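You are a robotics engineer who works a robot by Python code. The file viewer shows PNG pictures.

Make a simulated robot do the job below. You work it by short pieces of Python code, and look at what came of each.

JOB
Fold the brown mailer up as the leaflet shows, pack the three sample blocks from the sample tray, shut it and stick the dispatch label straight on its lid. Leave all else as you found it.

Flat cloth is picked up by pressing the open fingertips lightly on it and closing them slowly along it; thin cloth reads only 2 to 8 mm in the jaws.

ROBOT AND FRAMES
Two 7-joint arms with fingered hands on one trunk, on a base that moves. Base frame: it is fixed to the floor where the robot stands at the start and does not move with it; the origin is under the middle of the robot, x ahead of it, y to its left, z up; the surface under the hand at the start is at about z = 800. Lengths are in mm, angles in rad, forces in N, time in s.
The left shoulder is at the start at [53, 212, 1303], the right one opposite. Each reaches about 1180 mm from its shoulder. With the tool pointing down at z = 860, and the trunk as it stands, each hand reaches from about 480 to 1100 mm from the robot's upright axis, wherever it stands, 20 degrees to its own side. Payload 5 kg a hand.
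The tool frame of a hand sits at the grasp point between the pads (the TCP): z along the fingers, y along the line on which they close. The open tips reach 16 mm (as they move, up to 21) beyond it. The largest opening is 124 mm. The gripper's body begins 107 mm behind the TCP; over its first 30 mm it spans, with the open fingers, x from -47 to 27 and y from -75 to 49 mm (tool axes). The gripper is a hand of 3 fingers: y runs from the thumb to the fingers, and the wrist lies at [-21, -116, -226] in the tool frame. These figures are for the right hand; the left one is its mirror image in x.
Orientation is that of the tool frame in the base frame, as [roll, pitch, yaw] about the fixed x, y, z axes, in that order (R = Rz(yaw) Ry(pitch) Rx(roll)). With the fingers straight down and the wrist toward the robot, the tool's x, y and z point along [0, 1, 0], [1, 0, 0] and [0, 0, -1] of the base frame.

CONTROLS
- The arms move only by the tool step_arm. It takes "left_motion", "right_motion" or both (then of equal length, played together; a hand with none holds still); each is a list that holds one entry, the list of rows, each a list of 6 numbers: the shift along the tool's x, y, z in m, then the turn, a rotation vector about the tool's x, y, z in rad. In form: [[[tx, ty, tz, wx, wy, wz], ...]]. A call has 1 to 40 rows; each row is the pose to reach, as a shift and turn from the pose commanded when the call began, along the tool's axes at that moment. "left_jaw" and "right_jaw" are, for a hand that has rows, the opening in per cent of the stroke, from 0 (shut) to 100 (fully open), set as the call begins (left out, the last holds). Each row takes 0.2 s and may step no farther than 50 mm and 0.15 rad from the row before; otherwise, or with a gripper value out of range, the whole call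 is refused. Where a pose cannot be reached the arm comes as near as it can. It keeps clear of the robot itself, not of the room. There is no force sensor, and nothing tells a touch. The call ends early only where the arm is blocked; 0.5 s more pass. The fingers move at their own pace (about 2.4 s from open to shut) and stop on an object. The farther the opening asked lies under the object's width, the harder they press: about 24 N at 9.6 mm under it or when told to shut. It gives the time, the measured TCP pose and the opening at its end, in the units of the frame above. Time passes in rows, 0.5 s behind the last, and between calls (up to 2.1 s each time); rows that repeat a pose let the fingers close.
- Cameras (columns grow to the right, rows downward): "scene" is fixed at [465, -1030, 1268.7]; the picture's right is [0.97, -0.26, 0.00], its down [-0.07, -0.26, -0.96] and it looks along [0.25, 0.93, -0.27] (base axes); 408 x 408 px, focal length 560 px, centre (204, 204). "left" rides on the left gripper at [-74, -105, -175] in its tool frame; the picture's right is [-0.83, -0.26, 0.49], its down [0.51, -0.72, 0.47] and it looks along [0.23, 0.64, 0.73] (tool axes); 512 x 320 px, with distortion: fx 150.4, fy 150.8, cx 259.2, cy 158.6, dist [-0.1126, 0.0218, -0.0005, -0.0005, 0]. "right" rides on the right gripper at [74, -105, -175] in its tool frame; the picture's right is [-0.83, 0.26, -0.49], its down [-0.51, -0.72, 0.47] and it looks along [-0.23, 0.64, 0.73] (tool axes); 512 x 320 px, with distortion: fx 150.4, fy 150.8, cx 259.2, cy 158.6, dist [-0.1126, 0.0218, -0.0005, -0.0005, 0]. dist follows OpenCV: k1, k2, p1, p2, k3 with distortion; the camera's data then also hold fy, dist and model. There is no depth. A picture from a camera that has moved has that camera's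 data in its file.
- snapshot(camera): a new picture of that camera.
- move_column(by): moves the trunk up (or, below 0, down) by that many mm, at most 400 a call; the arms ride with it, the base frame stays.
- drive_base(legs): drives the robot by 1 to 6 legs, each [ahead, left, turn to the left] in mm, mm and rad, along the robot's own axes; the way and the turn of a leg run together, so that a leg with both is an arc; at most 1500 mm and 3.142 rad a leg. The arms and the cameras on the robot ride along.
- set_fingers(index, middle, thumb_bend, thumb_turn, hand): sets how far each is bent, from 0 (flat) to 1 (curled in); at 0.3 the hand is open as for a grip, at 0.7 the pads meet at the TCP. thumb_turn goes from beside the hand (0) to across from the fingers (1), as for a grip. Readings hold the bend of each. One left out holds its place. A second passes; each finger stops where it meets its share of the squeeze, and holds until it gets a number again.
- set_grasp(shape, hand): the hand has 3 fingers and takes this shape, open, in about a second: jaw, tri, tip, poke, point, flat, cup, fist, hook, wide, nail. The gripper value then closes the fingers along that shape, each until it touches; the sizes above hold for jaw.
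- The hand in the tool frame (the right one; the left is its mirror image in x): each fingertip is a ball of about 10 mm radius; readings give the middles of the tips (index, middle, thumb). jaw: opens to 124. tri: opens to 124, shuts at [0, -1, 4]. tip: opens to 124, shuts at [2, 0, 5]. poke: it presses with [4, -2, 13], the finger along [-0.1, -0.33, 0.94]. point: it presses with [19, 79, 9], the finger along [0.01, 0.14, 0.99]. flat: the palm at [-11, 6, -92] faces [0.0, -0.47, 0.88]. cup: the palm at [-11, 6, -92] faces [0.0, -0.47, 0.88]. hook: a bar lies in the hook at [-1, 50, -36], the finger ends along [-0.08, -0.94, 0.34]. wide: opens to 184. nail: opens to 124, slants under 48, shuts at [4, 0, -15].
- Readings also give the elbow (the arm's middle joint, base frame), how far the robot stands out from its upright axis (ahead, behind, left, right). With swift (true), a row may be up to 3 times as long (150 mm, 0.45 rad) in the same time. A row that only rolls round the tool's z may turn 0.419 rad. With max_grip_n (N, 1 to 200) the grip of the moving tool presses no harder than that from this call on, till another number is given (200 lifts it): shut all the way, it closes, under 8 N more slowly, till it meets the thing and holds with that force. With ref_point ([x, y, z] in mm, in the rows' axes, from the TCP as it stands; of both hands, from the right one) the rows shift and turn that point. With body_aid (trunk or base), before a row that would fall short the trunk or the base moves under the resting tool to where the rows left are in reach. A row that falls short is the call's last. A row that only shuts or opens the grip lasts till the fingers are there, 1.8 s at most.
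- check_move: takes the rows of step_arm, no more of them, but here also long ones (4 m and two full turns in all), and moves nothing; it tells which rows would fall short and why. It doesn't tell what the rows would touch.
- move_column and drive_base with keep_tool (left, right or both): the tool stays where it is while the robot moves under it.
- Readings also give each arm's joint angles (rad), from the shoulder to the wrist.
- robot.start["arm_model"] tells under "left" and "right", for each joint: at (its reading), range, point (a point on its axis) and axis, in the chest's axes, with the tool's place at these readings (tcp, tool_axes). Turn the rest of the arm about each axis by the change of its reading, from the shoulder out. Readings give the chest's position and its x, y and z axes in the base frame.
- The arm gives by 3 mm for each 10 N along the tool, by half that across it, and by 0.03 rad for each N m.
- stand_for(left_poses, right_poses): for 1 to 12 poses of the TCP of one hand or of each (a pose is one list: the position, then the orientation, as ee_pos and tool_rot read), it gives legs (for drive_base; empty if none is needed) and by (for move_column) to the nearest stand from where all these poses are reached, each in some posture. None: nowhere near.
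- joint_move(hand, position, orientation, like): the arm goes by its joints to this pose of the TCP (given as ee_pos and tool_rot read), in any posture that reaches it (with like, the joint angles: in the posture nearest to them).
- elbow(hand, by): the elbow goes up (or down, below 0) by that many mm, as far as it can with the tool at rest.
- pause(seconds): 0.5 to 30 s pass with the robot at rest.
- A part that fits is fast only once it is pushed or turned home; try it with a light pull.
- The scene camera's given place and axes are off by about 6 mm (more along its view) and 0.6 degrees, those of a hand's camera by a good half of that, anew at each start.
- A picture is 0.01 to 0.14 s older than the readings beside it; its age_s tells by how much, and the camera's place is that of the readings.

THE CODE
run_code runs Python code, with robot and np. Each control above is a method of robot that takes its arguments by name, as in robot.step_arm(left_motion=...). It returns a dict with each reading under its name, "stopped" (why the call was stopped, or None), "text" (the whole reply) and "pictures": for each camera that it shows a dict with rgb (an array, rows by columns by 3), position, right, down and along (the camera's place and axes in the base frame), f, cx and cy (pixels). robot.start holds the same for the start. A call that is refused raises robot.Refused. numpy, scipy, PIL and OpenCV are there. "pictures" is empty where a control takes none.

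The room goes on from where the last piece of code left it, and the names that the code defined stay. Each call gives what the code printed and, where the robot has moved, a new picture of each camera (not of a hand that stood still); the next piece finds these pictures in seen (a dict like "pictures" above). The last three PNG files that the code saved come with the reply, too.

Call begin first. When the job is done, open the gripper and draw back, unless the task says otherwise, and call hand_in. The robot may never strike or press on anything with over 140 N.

Request:
begin()

```text
The code runs in /workdir/runs/start0.
time_s: 0.0
left_ee_pos: [593.5, 604.0, 1006.7]
left_tool_rot: [-3.141, -0.001, 1.571]
left_grip_width: 123.7
left_shape: jaw
left_bend: [0.3, 0.3, 0.3, 0.97]
left_fingertips: [[-8.4, 71.1, 4.1], [16.9, 71.1, 5.2], [0.4, -72.2, 2.1]]
left_joint angles: [0.386, 0.895, 0.435, 1.89, 0.969, -1.482, -0.005]
left_elbow: [95.7, 593.8, 1018.0]
right_ee_pos: [662.3, 99.8, 1077.9]
right_tool_rot: [-3.141, -0.001, 1.571]
right_grip_width: 123.7
right_shape: jaw
right_bend: [0.3, 0.3, 0.3, 0.97]
right_fingertips: [[9.5, 71.2, 4.0], [-15.7, 71.9, 4.9], [-0.2, -72.1, 2.4]]
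right_joint angles: [1.473, 0.284, -1.072, 1.965, 0.574, -1.901, 1.213]
right_elbow: [481.3, -315.8, 1109.2]
trunk travel left (down, up): [-491.0, 72.0]
robot x, y, heading: [0.1, -0.2, 0.005]
stands out: [757.0, 260.0, 700.0, 398.0]
chest position: [34.0, -1.0, 1311.4]
chest axes: [[0.9349, 0.0, -0.355], [0.0, 1.0, 0.0], [0.355, 0.0, 0.9349]]
at 0 s; pictures: scene, right, left
```

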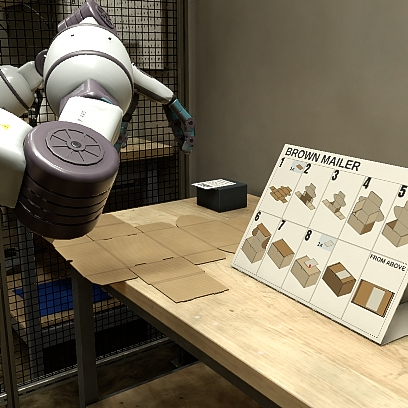

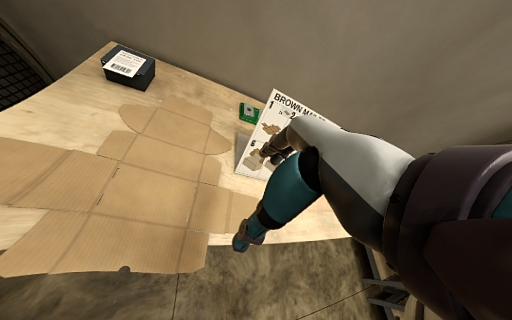

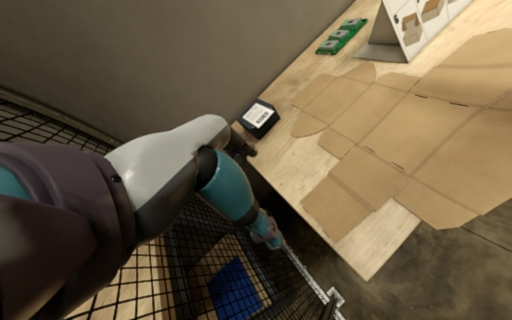

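```python
from PIL import Image
import cv2, json
print({k:(v if k not in('pictures','text') else None) for k,v in robot.start.items()})
P=robot.start['pictures']
for k,v in P.items():
    print(k,{a:b for a,b in v.items() if a!='rgb'})
def up(rgb,box=None,s=3,name='a.png'):
    im=Image.fromarray(np.asarray(rgb).astype(np.uint8))
    if box: im=im.crop(box)
    im=im.resize((int(im.width*s),int(im.height*s)),Image.LANCZOS); im.save(name)
up(P['scene']['rgb'],(220,130,408,350),5,'a.png')
up(P['right']['rgb'],None,3,'b.png')
up(P['left']['rgb'],None,3,'c.png')
```

```text
{'stopped': None, 'text': None, 'time_s': 0.0, 'left_ee_pos': [593.5, 604.0, 1006.7], 'left_tool_rot': [-3.141, -0.001, 1.571], 'left_grip_width': 123.7, 'left_shape': 'jaw', 'left_bend': [0.3, 0.3, 0.3, 0.97], 'left_fingertips': [[-8.4, 71.1, 4.1], [16.9, 71.1, 5.2], [0.4, -72.2, 2.1]], 'left_joint angles': [0.386, 0.895, 0.435, 1.89, 0.969, -1.482, -0.005], 'left_elbow': [95.7, 593.8, 1018.0], 'right_ee_pos': [662.3, 99.8, 1077.9], 'right_tool_rot': [-3.141, -0.001, 1.571], 'right_grip_width': 123.7, 'right_shape': 'jaw', 'right_bend': [0.3, 0.3, 0.3, 0.97], 'right_fingertips': [[9.5, 71.2, 4.0], [-15.7, 71.9, 4.9], [-0.2, -72.1, 2.4]], 'right_joint angles': [1.473, 0.284, -1.072, 1.965, 0.574, -1.901, 1.213], 'right_elbow': [481.3, -315.8, 1109.2], 'trunk travel left (down, up)': [-491.0, 72.0], 'robot x, y, heading': [0.1, -0.2, 0.005], 'stands out': [757.0, 260.0, 700.0, 398.0], 'chest position': [34.0, -1.0, 1311.4], 'chest axes': [[0.9349, 0.0, -0.355], [0.0, 1.0, 0.0], [0.355, 0.0, 0.9349]], 'pictures': None, 'arm_model': {'left': {'at': [0.38642, 0.89623, 0.43529, 1.89037, 0.96918, -1.48231, -0.00471], 'range': [[-1.15192, 2.96706], [-0.40143, 2.56563], [-2.56563, 2.56563], [0.03491, 2.51327], [-2.86234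, 2.86234], [-2.00713, 2.00713], [-3.00197, 3.00197]], 'point': [[20.0, 127.9, 0.0], [20.0, 211.7, 0.0], [53.8, 323.8, -83.0], [158.3, 594.8, -253.5], [260.0, 625.0, -153.5], [441.8, 626.4, 85.4], [488.4, 626.4, 56.1]], 'axis': [[0.0, -1.0, 0.0], [0.9263, 0.0, 0.3768], [-0.2354, -0.781, 0.5785], [0.6574, -0.5663, -0.4971], [-0.6056, -0.0046, -0.7957], [0.0025, -1.0, 0.0039], [-0.8462, 0.0, 0.5329]], 'slides': [False, False, False, False, False, False, False], 'tcp': [630.2, 605.1, -84.3], 'tool_axes': [[0.0, 1.0, 0.0], [0.9348, 0.0, 0.3551], [0.3551, 0.0, -0.9348]]}, 'right': {'at': [1.47341, 0.28484, -1.07111, 1.96542, 0.57439, -1.90136, 1.21231], 'range': [[-1.15192, 2.96706], [-0.40143, 2.56563], [-2.56563, 2.56563], [0.03491, 2.51327], [-2.86234, 2.86234], [-2.00713, 2.00713], [-3.00197, 3.00197]], 'point': [[20.0, -128.0, 0.0], [20.0, -211.7, 0.0], [157.1, -252.1, -13.4], [487.4, -315.9, -28.4], [509.3, -188.4, 38.9], [480.0, 77.5, 175.2], [526.6, 77.5, 145.9]], 'axis': [[0.0, -1.0, 0.0], [-0.0973, 0.0, -0.9953], [0.9552, -0.281, -0.0934], [-0.0486, -0.4598, 0.8867], [-0.0976, 0.8857, 0.4539], [0.4992, -0.351, 0.7922], [0.846, -0.0001, -0.5332]], 'slides': [False, False, False, False, False, False, False], 'tcp': [668.3, 98.9, 5.5], 'tool_axes': [[0.0001, 1.0, 0.0001], [0.9349, -0.0002, 0.3548], [0.3548, 0.0001, -0.9349]]}}}
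scene {'position': array([  465. , -1030. ,  1268.7]), 'right': array([ 0.9654, -0.2609,  0.    ]), 'down': array([-0.0693, -0.2566, -0.964 ]), 'along': array([ 0.2515,  0.9306, -0.2658]), 'f': 560.5, 'cx': 204.0, 'cy': 204.0, 'age_s': 0.099}
right {'position': array([ 557.6,  171.3, 1253.3]), 'right': array([ 0.2636, -0.8305,  0.4907]), 'down': array([-0.7223, -0.5071, -0.4703]), 'along': array([ 0.6394, -0.2305, -0.7335]), 'f': 150.4, 'cx': 259.2, 'cy': 158.6, 'fy': 150.8, 'dist': array([-0.1126,  0.0218, -0.0005, -0.0005,  0.    ]), 'model': 'radial', 'age_s': 0.041}
left {'position': array([ 488. ,  530.3, 1181.9]), 'right': array([-0.2604, -0.8295, -0.494 ]), 'down': array([-0.7221,  0.5069, -0.4706]), 'along': array([ 0.6409,  0.2341, -0.7311]), 'f': 150.4, 'cx': 259.2, 'cy': 158.6, 'fy': 150.8, 'dist': array([-0.1126,  0.0218, -0.0005, -0.0005,  0.    ]), 'model': 'radial', 'age_s': 0.03}
at 0 s; pictures: a.png, b.png, c.png
```

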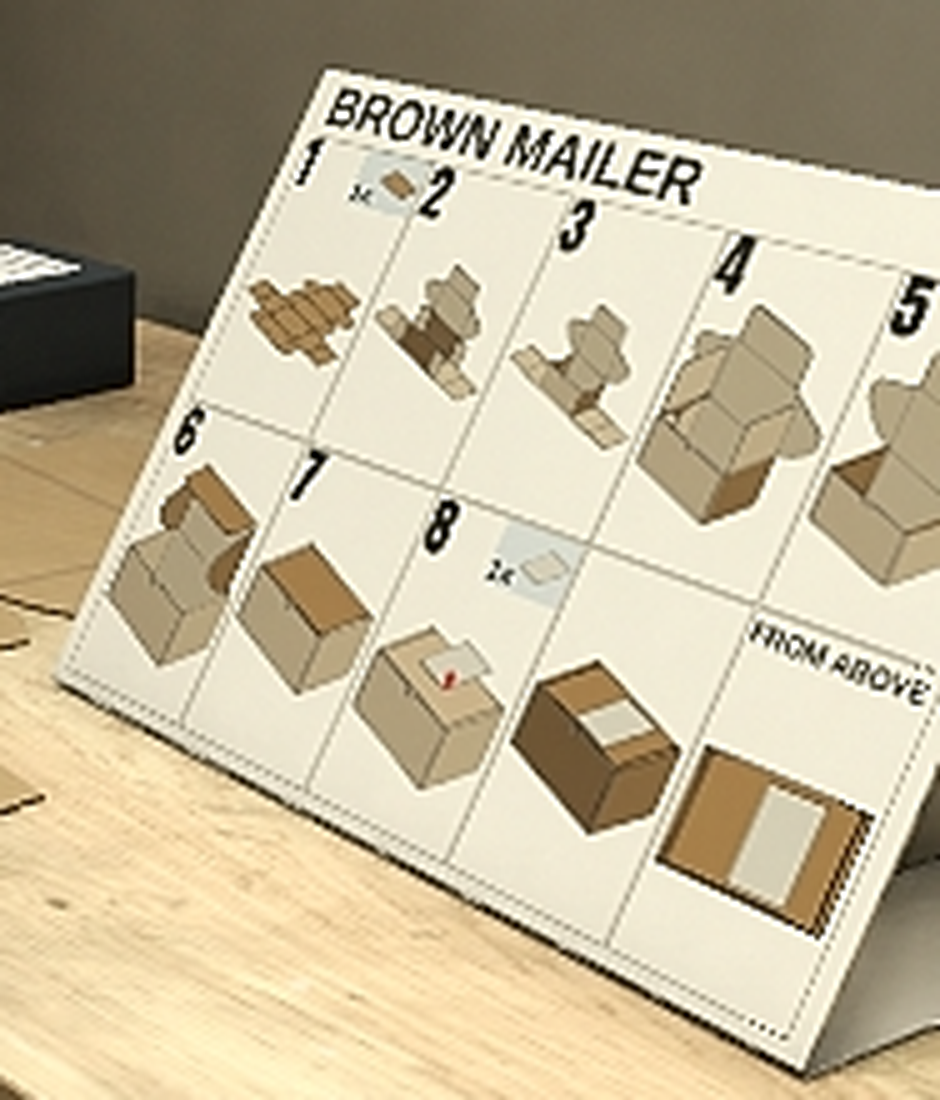

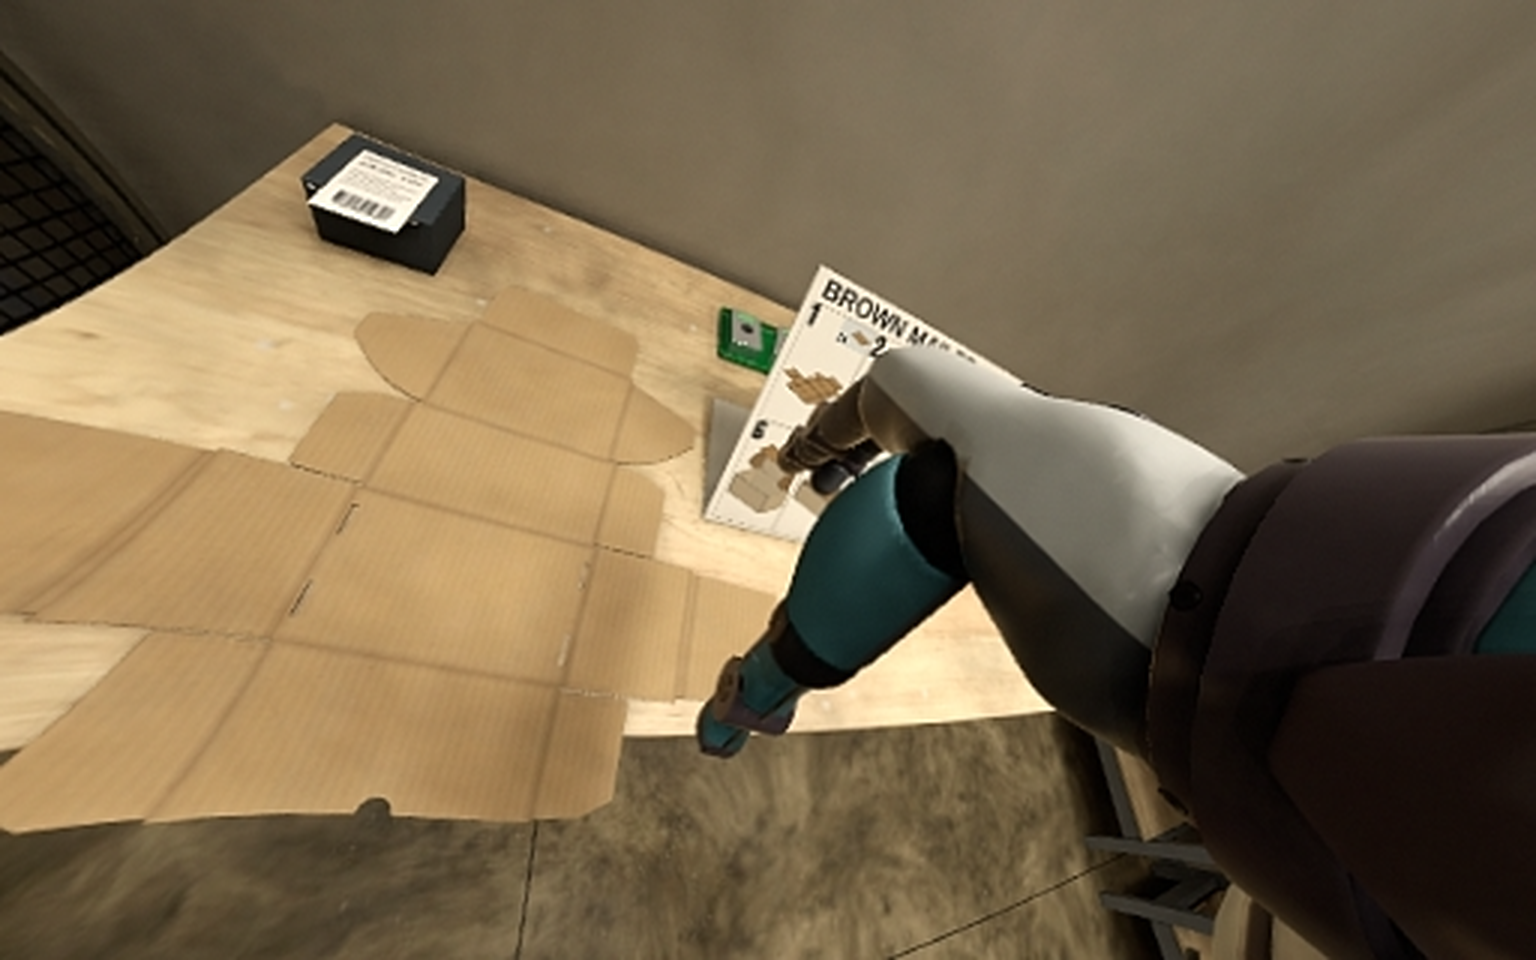

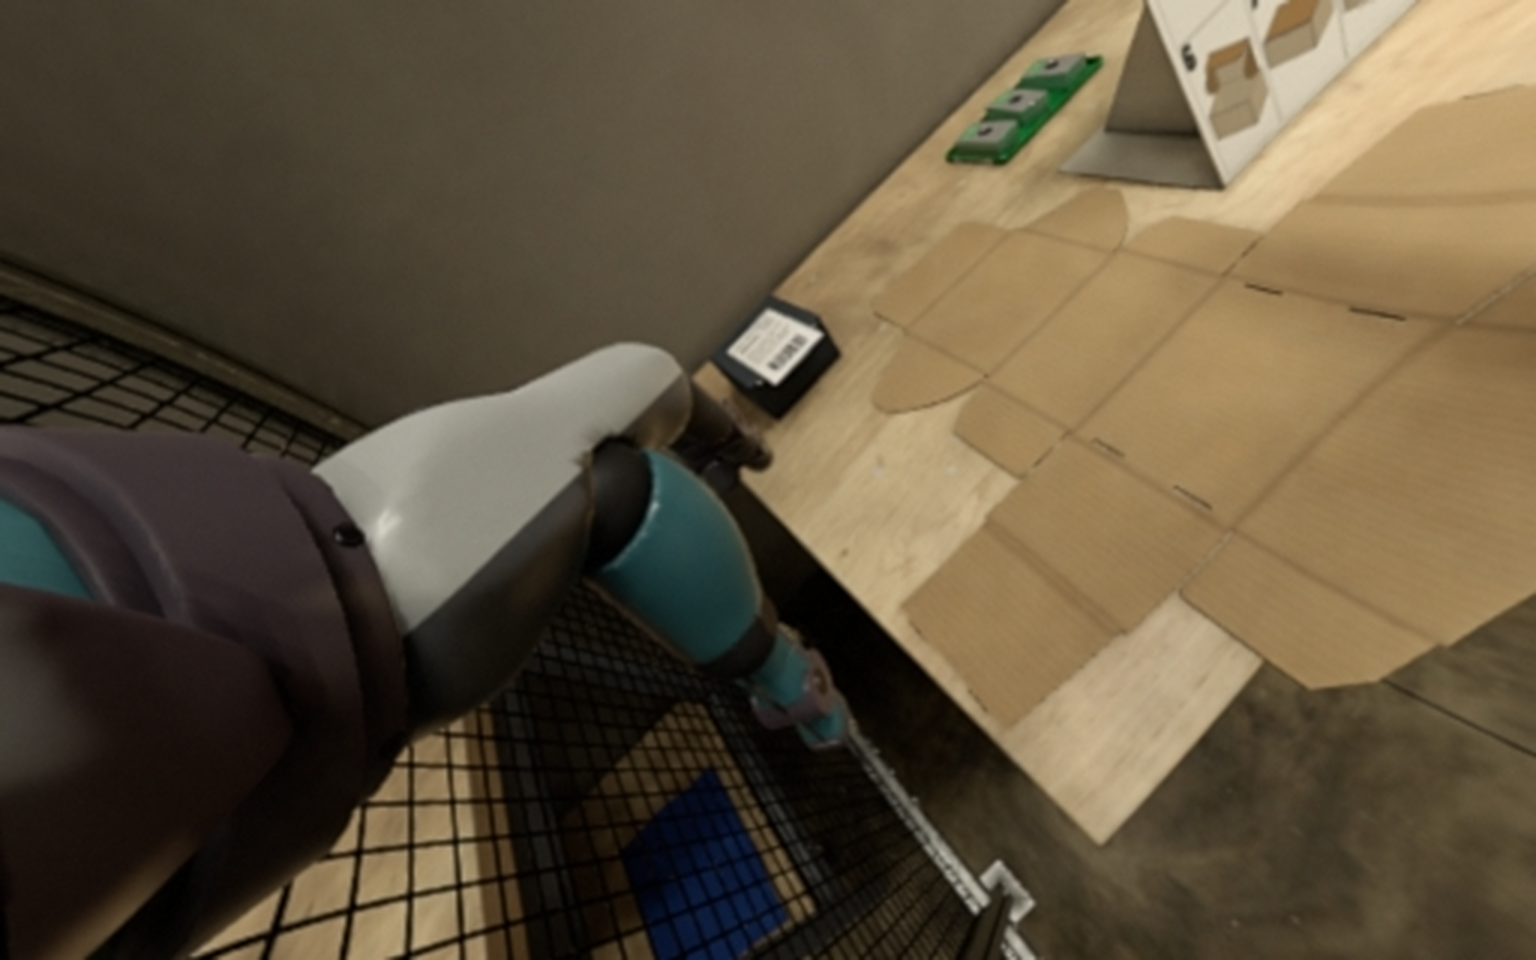

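```python
from scipy.spatial.transform import Rotation as Rot
def proj(c,X):
    X=np.asarray(X,float); d=X-np.array(c['position'])
    x=d@np.array(c['right']); y=d@np.array(c['down']); z=d@np.array(c['along'])
    z=np.where(z<1e-3,np.nan,z)
    x=x/z;y=y/z
    if 'dist' in c:
        k1,k2,p1,p2,k3=c['dist']; r2=x*x+y*y
        rad=1+k1*r2+k2*r2*r2+k3*r2**3
        xd=x*rad+2*p1*x*y+p2*(r2+2*x*x); yd=y*rad+p1*(r2+2*y*y)+2*p2*x*y
        x,y=xd,yd
    return np.stack([c['f']*x+c['cx'],c.get('fy',c['f'])*y+c['cy']],-1)
def ray(c,u,v):
    xd=(u-c['cx'])/c['f']; yd=(v-c['cy'])/c.get('fy',c['f'])
    x,y=xd,yd
    if 'dist' in c:
        k1,k2,p1,p2,k3=c['dist']
        for i in range(200):
            r2=x*x+y*y; rad=1+k1*r2+k2*r2*r2+k3*r2**3
            x=0.5*x+0.5*(xd-2*p1*x*y-p2*(r2+2*x*x))/rad; y=0.5*y+0.5*(yd-p1*(r2+2*y*y)-2*p2*x*y)/rad
    d=x*np.array(c['right'])+y*np.array(c['down'])+np.array(c['along'])
    return d/np.linalg.norm(d)
def onz(c,u,v,z=800):
    d=ray(c,u,v); p=np.array(c['position']); return p+d*(z-p[2])/d[2]
def tri(obs):
    A=np.zeros((3,3));b=np.zeros(3)
    for c,u,v in obs:
        d=ray(c,u,v);M=np.eye(3)-np.outer(d,d);A+=M;b+=M@np.array(c['position'])
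    X=np.linalg.solve(A,b)
    return X,[float(np.linalg.norm(np.cross(X-np.array(c['position']),ray(c,u,v)))) for c,u,v in obs]
def ortho(c,z=800,xr=(400,1150),yr=(-200,700),s=1.3,name='a.png',grid=50,ret=False):
    # picture: up = +x, left = +y
    H=int((xr[1]-xr[0])*s);W=int((yr[1]-yr[0])*s)
    xs=xr[1]-(np.arange(H)+.5)/s; ys=yr[1]-(np.arange(W)+.5)/s
    X=np.stack([np.repeat(xs[:,None],W,1),np.repeat(ys[None],H,0),np.full((H,W),z)],-1)
    uv=np.nan_to_num(proj(c,X),nan=-100).astype(np.float32)
    uv=np.clip(uv,-1000,2000)
    im=cv2.remap(np.asarray(c['rgb']).astype(np.uint8),uv[...,0]-PO,uv[...,1]-PO,cv2.INTER_CUBIC)
    im=np.ascontiguousarray(im)
    if ret: return im
    if grid:
        for x in range(int(np.ceil(xr[0]/grid)*grid),int(xr[1]),grid):
            r=int((xr[1]-x)*s); cv2.putText(im,str(x),(2,r-2),0,0.4,(0,255,255),1)
            for y in range(int(np.ceil(yr[0]/grid)*grid),int(yr[1]),grid):
                cc=int((yr[1]-y)*s); cv2.drawMarker(im,(cc,r),(0,80,255),cv2.MARKER_CROSS,7,1)
        for y in range(int(np.ceil(yr[0]/grid)*grid),int(yr[1]),grid):
            cc=int((yr[1]-y)*s); cv2.putText(im,str(y),(cc-12,12),0,0.4,(0,255,255),1)
    Image.fromarray(im).save(name)
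PO=0.5
ortho(P['right'],name='a.png',xr=(400,1250)); ortho(P['left'],name='b.png',xr=(400,1250)); ortho(P['scene'],name='c.png',xr=(400,1250))
```

```text
at 0 s; pictures: a.png, b.png, c.png
```

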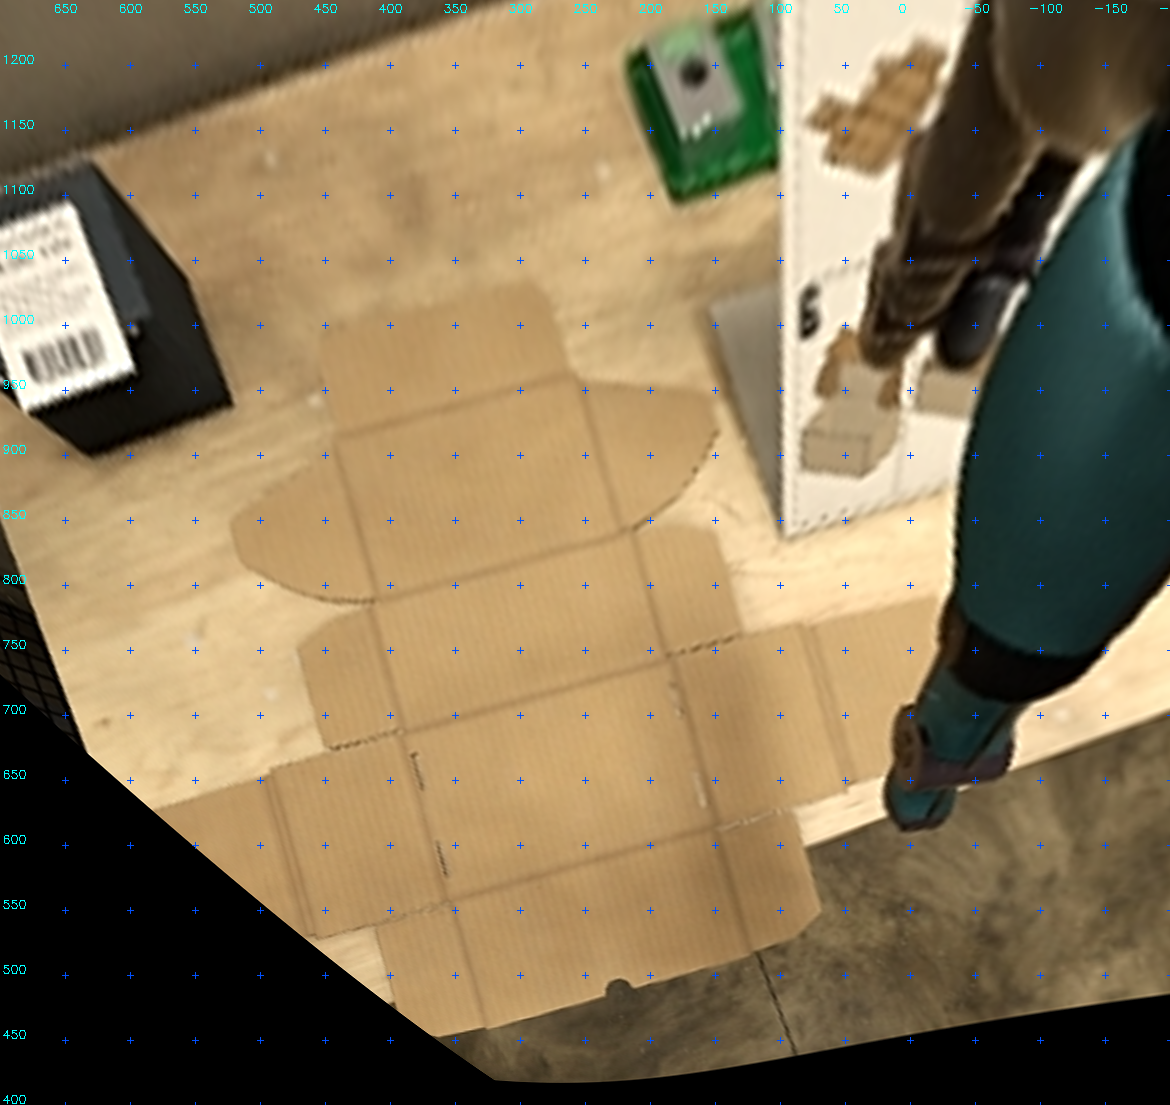

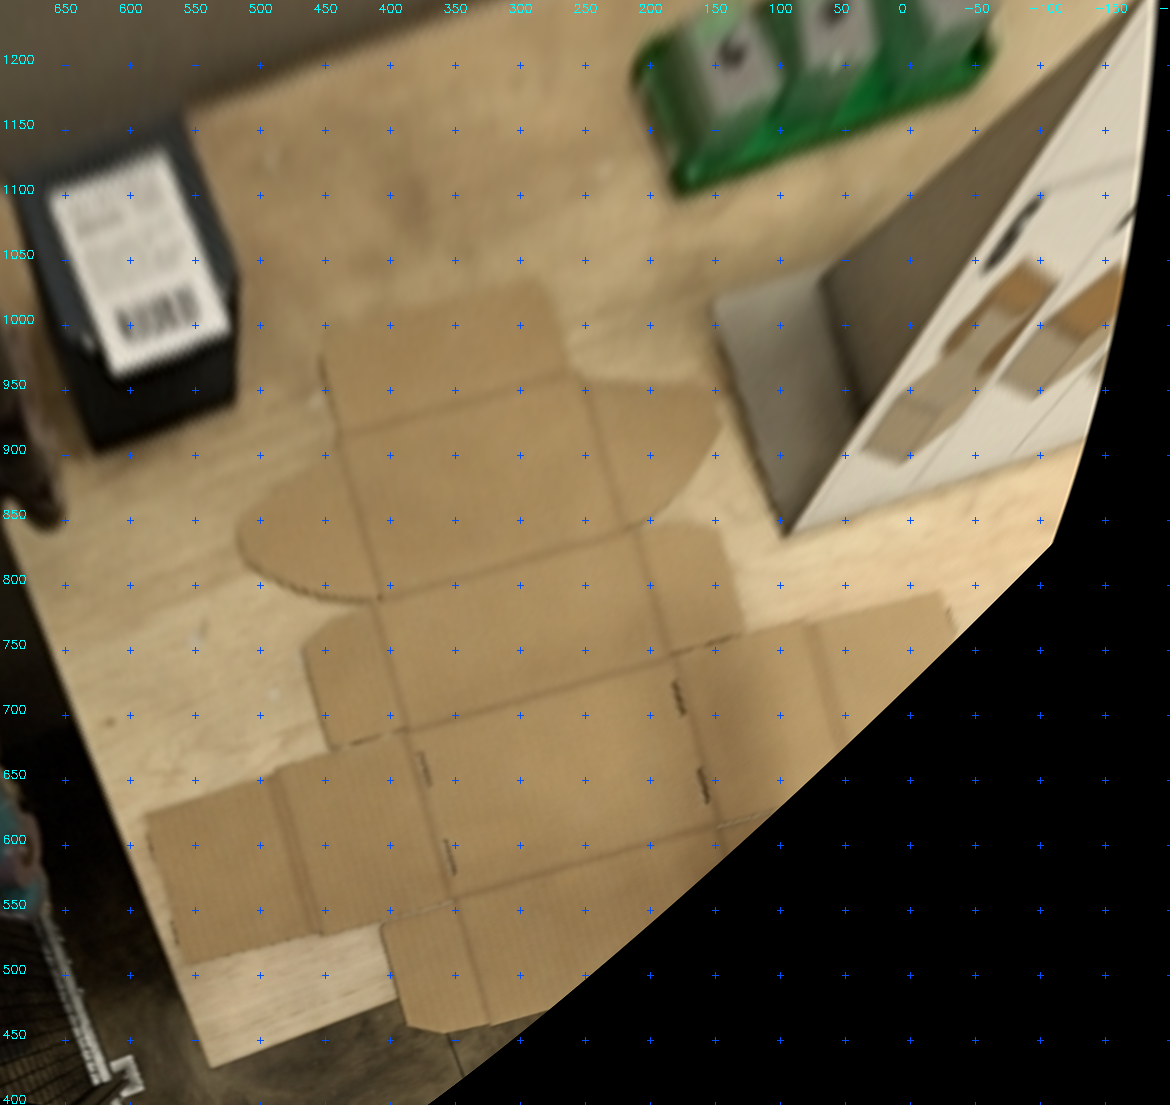

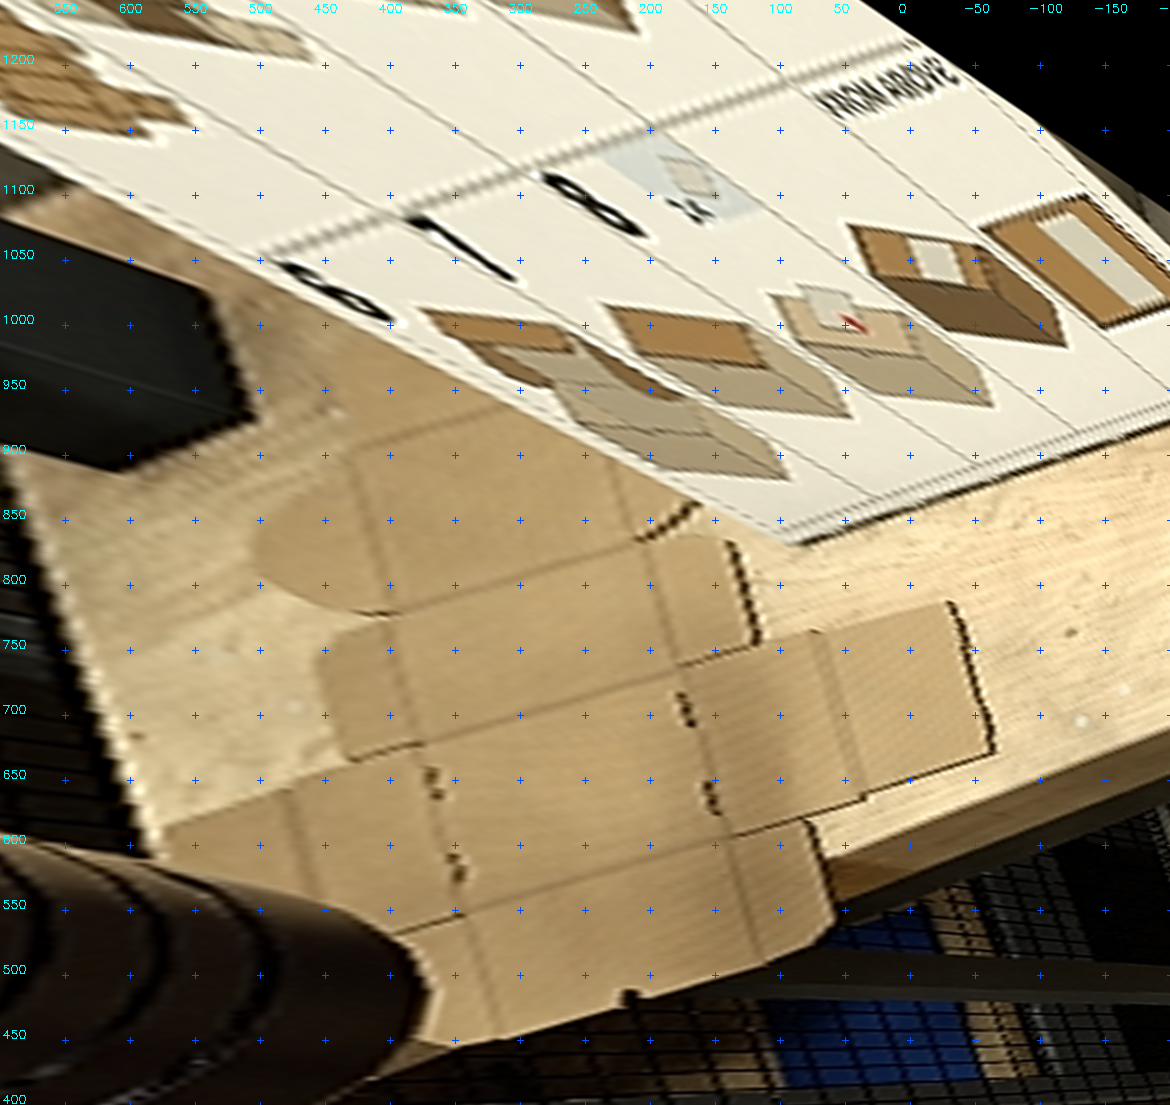

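```python
print('fence foot',onz(P['left'],335,297,0),onz(P['left'],285,245,0),onz(P['left'],320,305,0))
print('leaflet TL',tri([(P['right'],822/3,266/3),(P['scene'],220+326/5,130+70/5)]))
print('leaflet BL',tri([(P['right'],703/3,520/3),(P['scene'],220+55/5,130+683/5),(P['left'],1225/3,186/3)]))
print('leaflet BR',onz(P['scene'],220+805/5,130+1075/5))
print('label',tri([(P['right'],308/3,203/3),(P['left'],775/3,387/3)]),tri([(P['right'],396/3,233/3),(P['left'],823/3,337/3)]),tri([(P['right'],440/3,178/3),(P['left'],768/3,308/3)]),tri([(P['right'],364/3,150/3),(P['left'],727/3,351/3)]))
ortho(P['left'],z=0,xr=(-200,2000),yr=(-400,1600),s=0.5,grid=200,name='a.png')
```

```text
fence foot [284.31563163 756.19174168   0.        ] [662.49896484 947.42334489   0.        ] [268.83704584 859.82766839   0.        ]
leaflet TL (array([ 972.93795916,  141.13734511, 1062.74602598]), [1.0793058134504745, 1.0793058134504592])
leaflet BL (array([834.70603564,  95.16873558, 799.42714502]), [1.1163641929298285, 4.02970943926598, 4.5050532161668855])
leaflet BR [ 961.93889496 -307.39942633  800.        ]
label (array([872.05360549, 598.48906864, 872.20506261]), [1.0725798700296751, 1.0725798700297122]) (array([898.42247946, 526.88109245, 872.49534612]), [1.3197573640314946, 1.3197573640313371]) (array([1005.07555579,  564.82212847,  876.6962226 ]), [0.5817916328053138, 0.5817916328050906]) (array([975.95682772, 634.93142212, 877.41994315]), [0.16574411391204802, 0.16574411391203248])
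at 0 s; pictures: a.png
```

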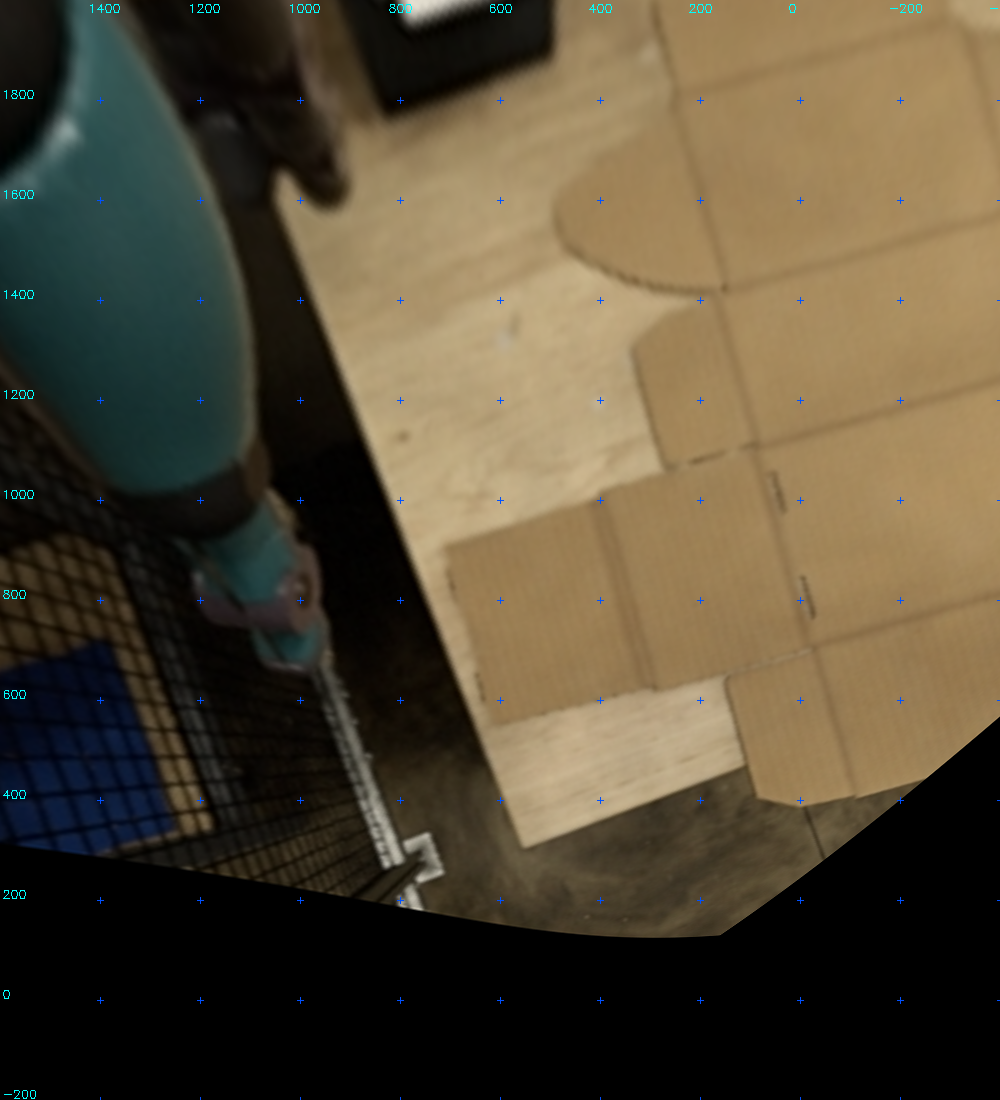

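```python
class St: pass
S=St(); S.last=robot.start; S.cmd={}; S.pics=dict(P)
def meas(h,r=None):
    r=r or S.last
    return np.array(r[h+'_ee_pos'],float),Rot.from_euler('xyz',r[h+'_tool_rot'])
def sync(h=None):
    for k in ([h] if h else ['left','right']): S.cmd[k]=meas(k)
sync()
def upd(r):
    S.last=r
    if r.get('pictures'): S.pics.update(r['pictures'])
    return r
def interp(a,b,n):
    (p0,R0),(p1,R1)=a,b; w=(R0.inv()*R1).as_rotvec()
    return [(p0+(p1-p0)*t,R0*Rot.from_rotvec(w*t)) for t in np.arange(1,n+1)/n]
def nsteps(a,b,v,w):
    return max(1,int(np.ceil(max(np.linalg.norm(b[0]-a[0])/v,(a[1].inv()*b[1]).magnitude()/w)-1e-6)))
def torows(h,poses):
    p0,R0=S.cmd[h]
    return [[list(map(float,np.r_[R0.inv().apply(p-p0)/1000,(R0.inv()*R).as_rotvec()])) for p,R in poses]]
def rep(h):
    p,R=meas(h); pc,Rc=S.cmd[h]
    return f"{h}: p={np.round(p,1)} err={np.round(p-pc,1)} rerr={np.round((R*Rc.inv()).as_rotvec(),3)} w={S.last[h+'_grip_width']} elb={S.last[h+'_elbow']} q={S.last[h+'_joint angles']}"
def play(L=None,Rr=None,lj=None,rj=None,quiet=False,**kw):
    n=max(len(L or []),len(Rr or []))
    if L: L=list(L)+[L[-1]]*(n-len(L))
    if Rr: Rr=list(Rr)+[Rr[-1]]*(n-len(Rr))
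    i=0
    while i<n:
        j=min(n,i+40)
        # keep the turn of a call under 2.8 rad
        for h,Q in(('left',L),('right',Rr)):
            if Q:
                for k in range(i,j):
                    if (S.cmd[h][1].inv()*Q[k][1]).magnitude()>2.6: j=k;break
        a=dict(kw)
        if L:
            a['left_motion']=torows('left',L[i:j])
            if lj is not None and i==0:a['left_jaw']=lj
        if Rr:
            a['right_motion']=torows('right',Rr[i:j])
            if rj is not None and i==0:a['right_jaw']=rj
        r=upd(robot.step_arm(**a))
        if L:S.cmd['left']=L[j-1]
        if Rr:S.cmd['right']=Rr[j-1]
        if r['stopped']:
            print('STOPPED:',r['stopped'])
            for h,Q in(('left',L),('right',Rr)):
                if Q: print(rep(h)); sync(h)
            return False
        i=j
    if not quiet:
        for h,Q in(('left',L),('right',Rr)):
            if Q: print(rep(h))
    return True
def path(h,wps,v=30,w=0.12):
    cur=S.cmd[h];out=[]
    for p,R in wps:
        b=(np.array(p,float) if p is not None else cur[0],R if R is not None else cur[1])
        out+=interp(cur,b,nsteps(cur,b,v,w));cur=b
    return out
def go(h,p=None,R=None,jaw=None,v=30,w=0.12,hold=0,**kw):
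    Q=path(h,[(p,R)],v,w);Q+= [Q[-1]]*hold
    return play(L=Q,lj=jaw,**kw) if h=='left' else play(Rr=Q,rj=jaw,**kw)
def gow(h,wps,jaw=None,v=30,w=0.12,hold=0,**kw):
    Q=path(h,wps,v,w);Q+= [Q[-1]]*hold
    return play(L=Q,lj=jaw,**kw) if h=='left' else play(Rr=Q,rj=jaw,**kw)
def chk(h,wps):
    Q=path(h,wps,150,0.4)
    r=robot.check_move(**{h+'_motion':torows(h,Q[:40])}); return r['text']
R0=Rot.from_matrix(np.array([[0,1,0],[1,0,0],[0,0,-1.]]).T)
def Rz(a): return Rot.from_euler('z',a,degrees=True)
def Rx(a): return Rot.from_euler('x',a,degrees=True)
def Ry(a): return Rot.from_euler('y',a,degrees=True)
def unit(v): v=np.array(v,float); return v/np.linalg.norm(v)
def minrot(a,b):
    a=unit(a);b=unit(b);c=np.cross(a,b);return Rot.from_rotvec(c/np.linalg.norm(c)*np.arctan2(np.linalg.norm(c),a@b))
CAM={'right':np.array([74,-105,-175.]),'left':np.array([-74,-105,-175.])}
LB=np.array([835,95,800.]);LR=np.array([962,-307,800.]);LT=np.array([973,141,1063.])
ln=unit(np.cross(LR-LB,LT-LB));print(ln)
def lookpose(a,b,d):
    c=LB+a*(LR-LB)+b*(LT-LB)+ln*d
    R=Rz(-25)*R0; R=minrot(R.apply([0.576,0.417,0.702]),-ln)*R
    return c-R.apply(CAM['right']),R
pv,Rv=lookpose(0.3,0.6,240);print(pv,Rv.as_matrix().round(2))
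print(chk('right',[(pv,Rv)]))
```

```text
[-0.83444321 -0.26361763  0.48395275]
[ 852.84513512 -180.03811456  920.42459791] [[ 0.51  0.81  0.29]
 [ 0.85 -0.53 -0.  ]
 [ 0.15  0.24 -0.96]]
every row is in reach
right fingertips at the last pose, as now bent (base frame): [[915.0, -212.0, 936.0], [903.0, -233.0, 931.0], [794.0, -143.0, 902.0]]
at 0 s; pictures: scene
```

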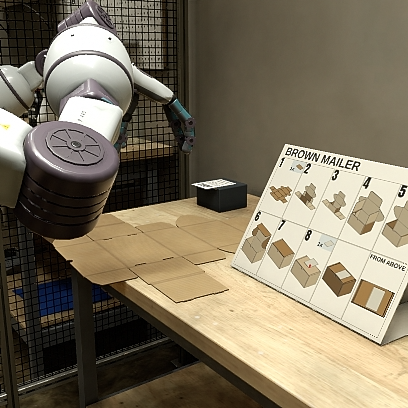

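```python
def rect(c,O,ex,ey,w,h,s=3,name='a.png'):
    W=int(w*s);H=int(h*s)
    X=np.array(O)+((np.arange(W)+.5)/s)[None,:,None]*unit(ex)+((np.arange(H)+.5)/s)[:,None,None]*unit(ey)
    uv=np.clip(np.nan_to_num(proj(c,X),nan=-100),-1000,2000).astype(np.float32)
    im=cv2.remap(np.asarray(c['rgb']).astype(np.uint8),uv[...,0]-PO,uv[...,1]-PO,cv2.INTER_LANCZOS4)
    Image.fromarray(im).save(name)
gow('right',[(pv+ln*120,Rv),(pv,Rv)])
print(S.last['text'])
rect(S.pics['right'],LT,LR-LB,LB-LT,425,305,3.5,'a.png')
```

```text
right: p=[ 851.3 -182.8  921.2] err=[-1.5 -2.8  0.8] rerr=[-0.003  0.003 -0.001] w=123.6 elb=[384.1, -458.9, 1055.1] q=[1.241, 0.604, -1.023, 1.689, 0.164, -1.47, 1.478]
time_s: 3.8
left_ee_pos: [593.3, 603.9, 1007.1]
left_tool_rot: [-3.141, -0.001, 1.571]
left_grip_width: 123.7
left_shape: jaw
left_bend: [0.3, 0.3, 0.3, 0.97]
left_fingertips: [[-8.4, 71.1, 4.1], [16.9, 71.1, 5.2], [0.4, -72.2, 2.1]]
left_joint angles: [0.386, 0.895, 0.435, 1.89, 0.969, -1.482, -0.005]
left_elbow: [91.3, 593.3, 1018.7]
right_ee_pos: [851.3, -182.8, 921.2]
right_tool_rot: [2.895, -0.149, 1.025]
right_grip_width: 123.6
right_shape: jaw
right_bend: [0.3, 0.3, 0.3, 0.97]
right_fingertips: [[9.5, 71.2, 4.0], [-15.7, 71.9, 4.9], [-0.2, -72.1, 2.4]]
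right_joint angles: [1.241, 0.604, -1.023, 1.689, 0.164, -1.47, 1.478]
right_elbow: [384.1, -458.9, 1055.1]
right joints allow a turn about the tool's z of: [1.571, -4.189]
trunk travel left (down, up): [-491.0, 72.0]
robot x, y, heading: [0.1, -0.2, 0.005]
stands out: [931.0, 260.0, 700.0, 553.0]
chest position: [33.7, -0.8, 1310.0]
chest axes: [[0.9354, 0.0, -0.3535], [0.0001, 1.0, 0.0002], [0.3535, -0.0002, 0.9354]]
at 4 s; pictures: scene, right, a.png
```

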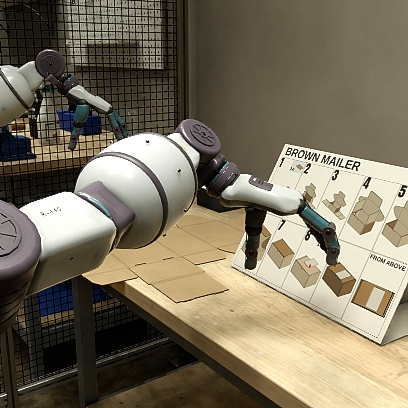

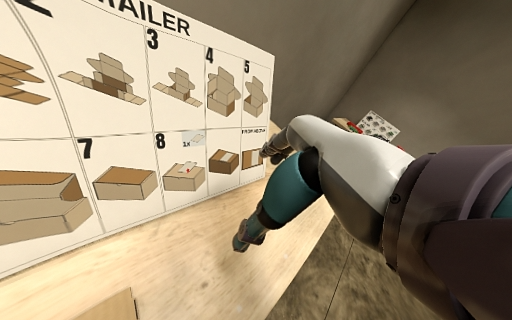

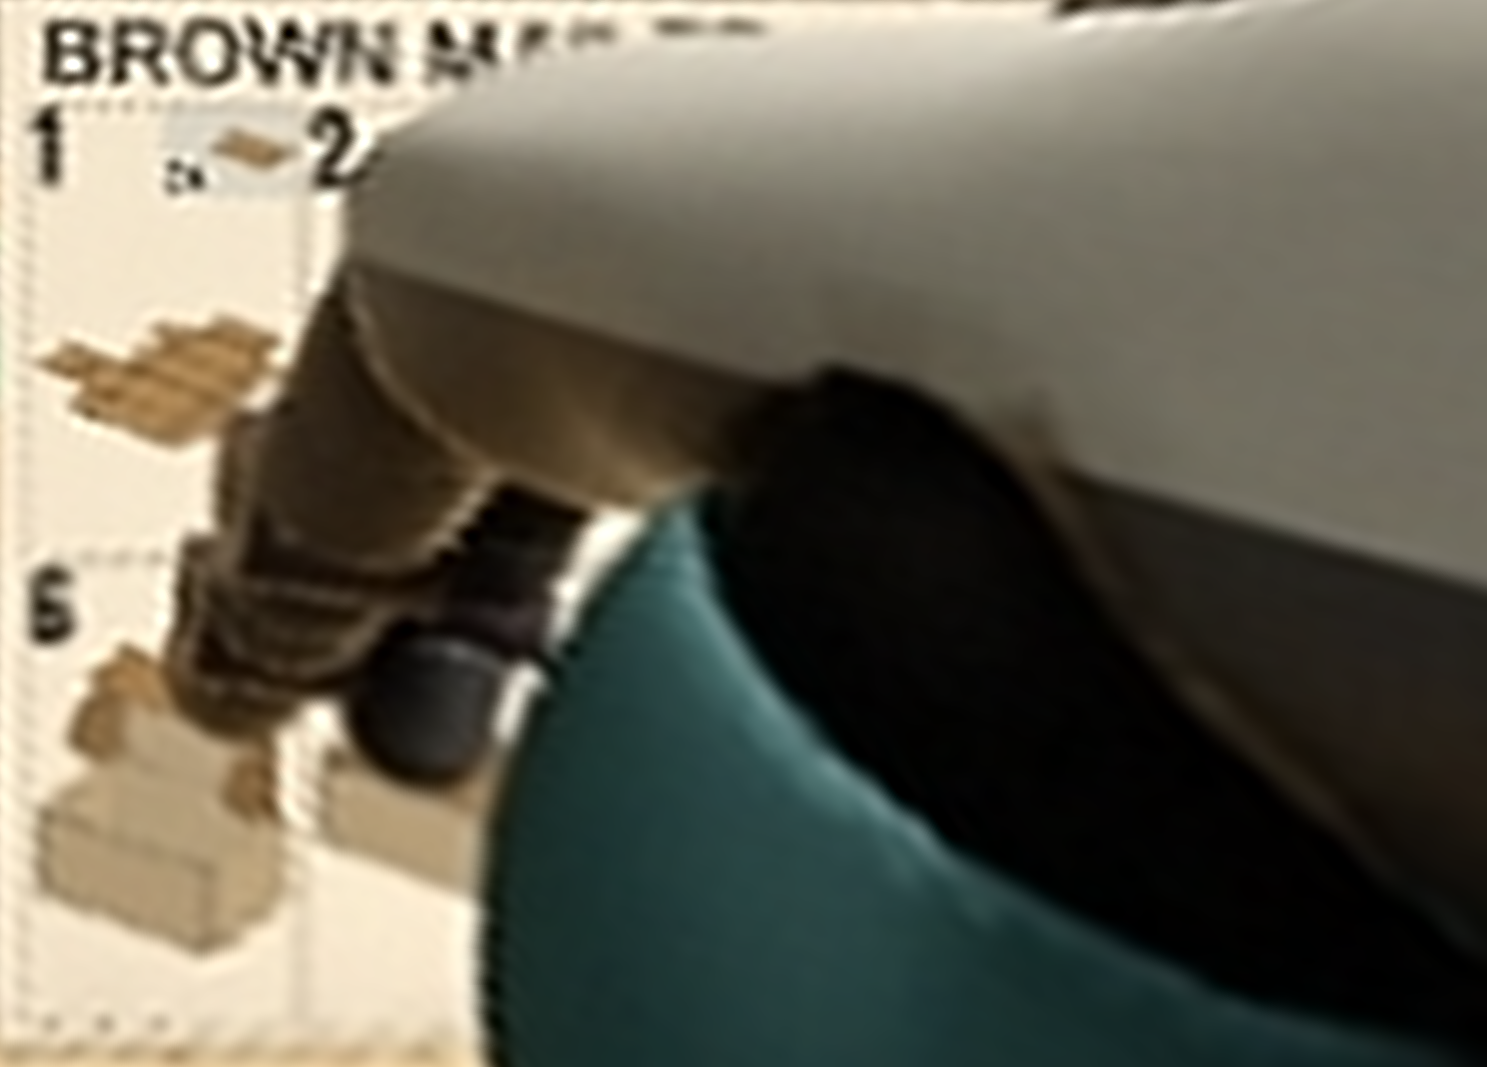

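```python
def snap(c):
    r=robot.snapshot(camera=c); S.pics.update(r['pictures']); return r['pictures'][c]
c1=snap('right')
rect(c1,LT,LR-LB,LB-LT,425,305,3.5,'a.png')
up(c1['rgb'],(330,90,430,160),8,'b.png')
```

```text
at 4 s; pictures: a.png, b.png
```

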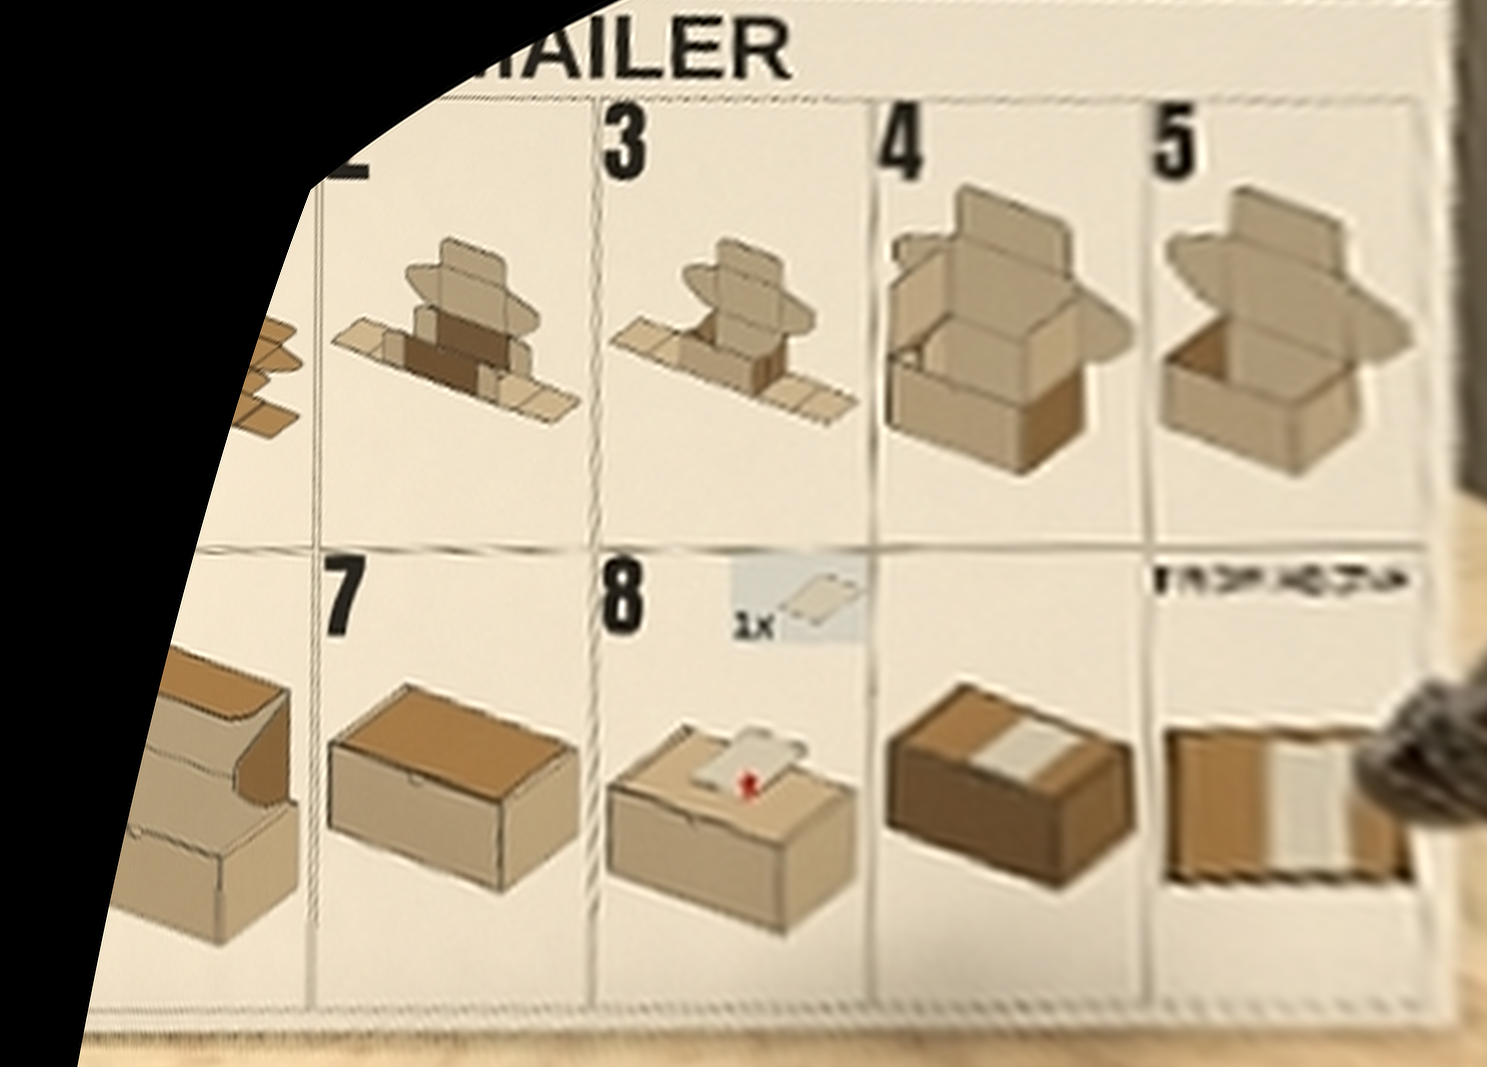

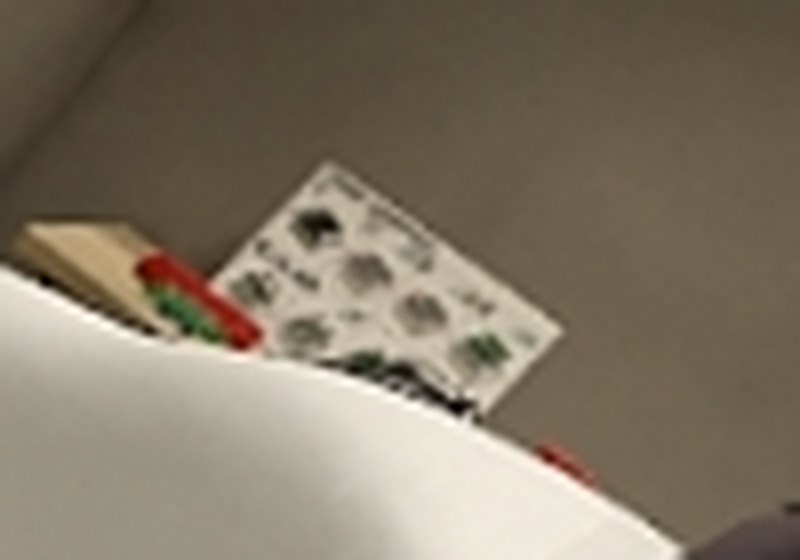

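```python
pv2,Rv2=lookpose(0.72,0.35,225);print(pv2)
print(chk('right',[(pv2+ln*30,Rv2),(pv2,Rv2)]))
```

```text
[ 884.20178332 -356.42385008  847.41530659]
every row is in reach
right fingertips at the last pose, as now bent (base frame): [[946.0, -388.0, 863.0], [935.0, -410.0, 858.0], [825.0, -319.0, 829.0]]
at 4 s; pictures: scene
```

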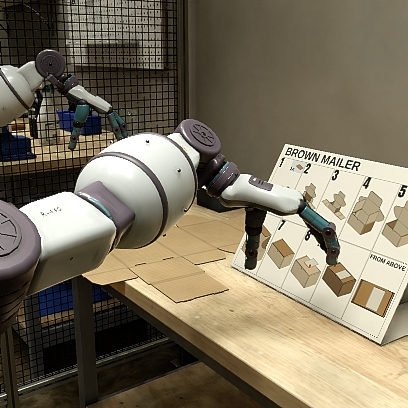

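```python
pv2=pv2+[0,0,20]
gow('right',[(pv+ln*30,Rv2),(pv2+ln*30,Rv2),(pv2,Rv2)])
c2=snap('right')
rect(c2,LT+unit(LR-LB)*160+unit(LB-LT)*20,LR-LB,LB-LT,270,280,5,'a.png')
```

```text
right: p=[ 881.7 -358.6  868.8] err=[-2.5 -2.2  1.4] rerr=[-0.001  0.002 -0.001] w=123.7 elb=[331.3, -532.3, 1075.2] q=[1.192, 0.792, -0.983, 1.531, 0.253, -1.134, 1.401]
at 7 s; pictures: scene, right, a.png
```

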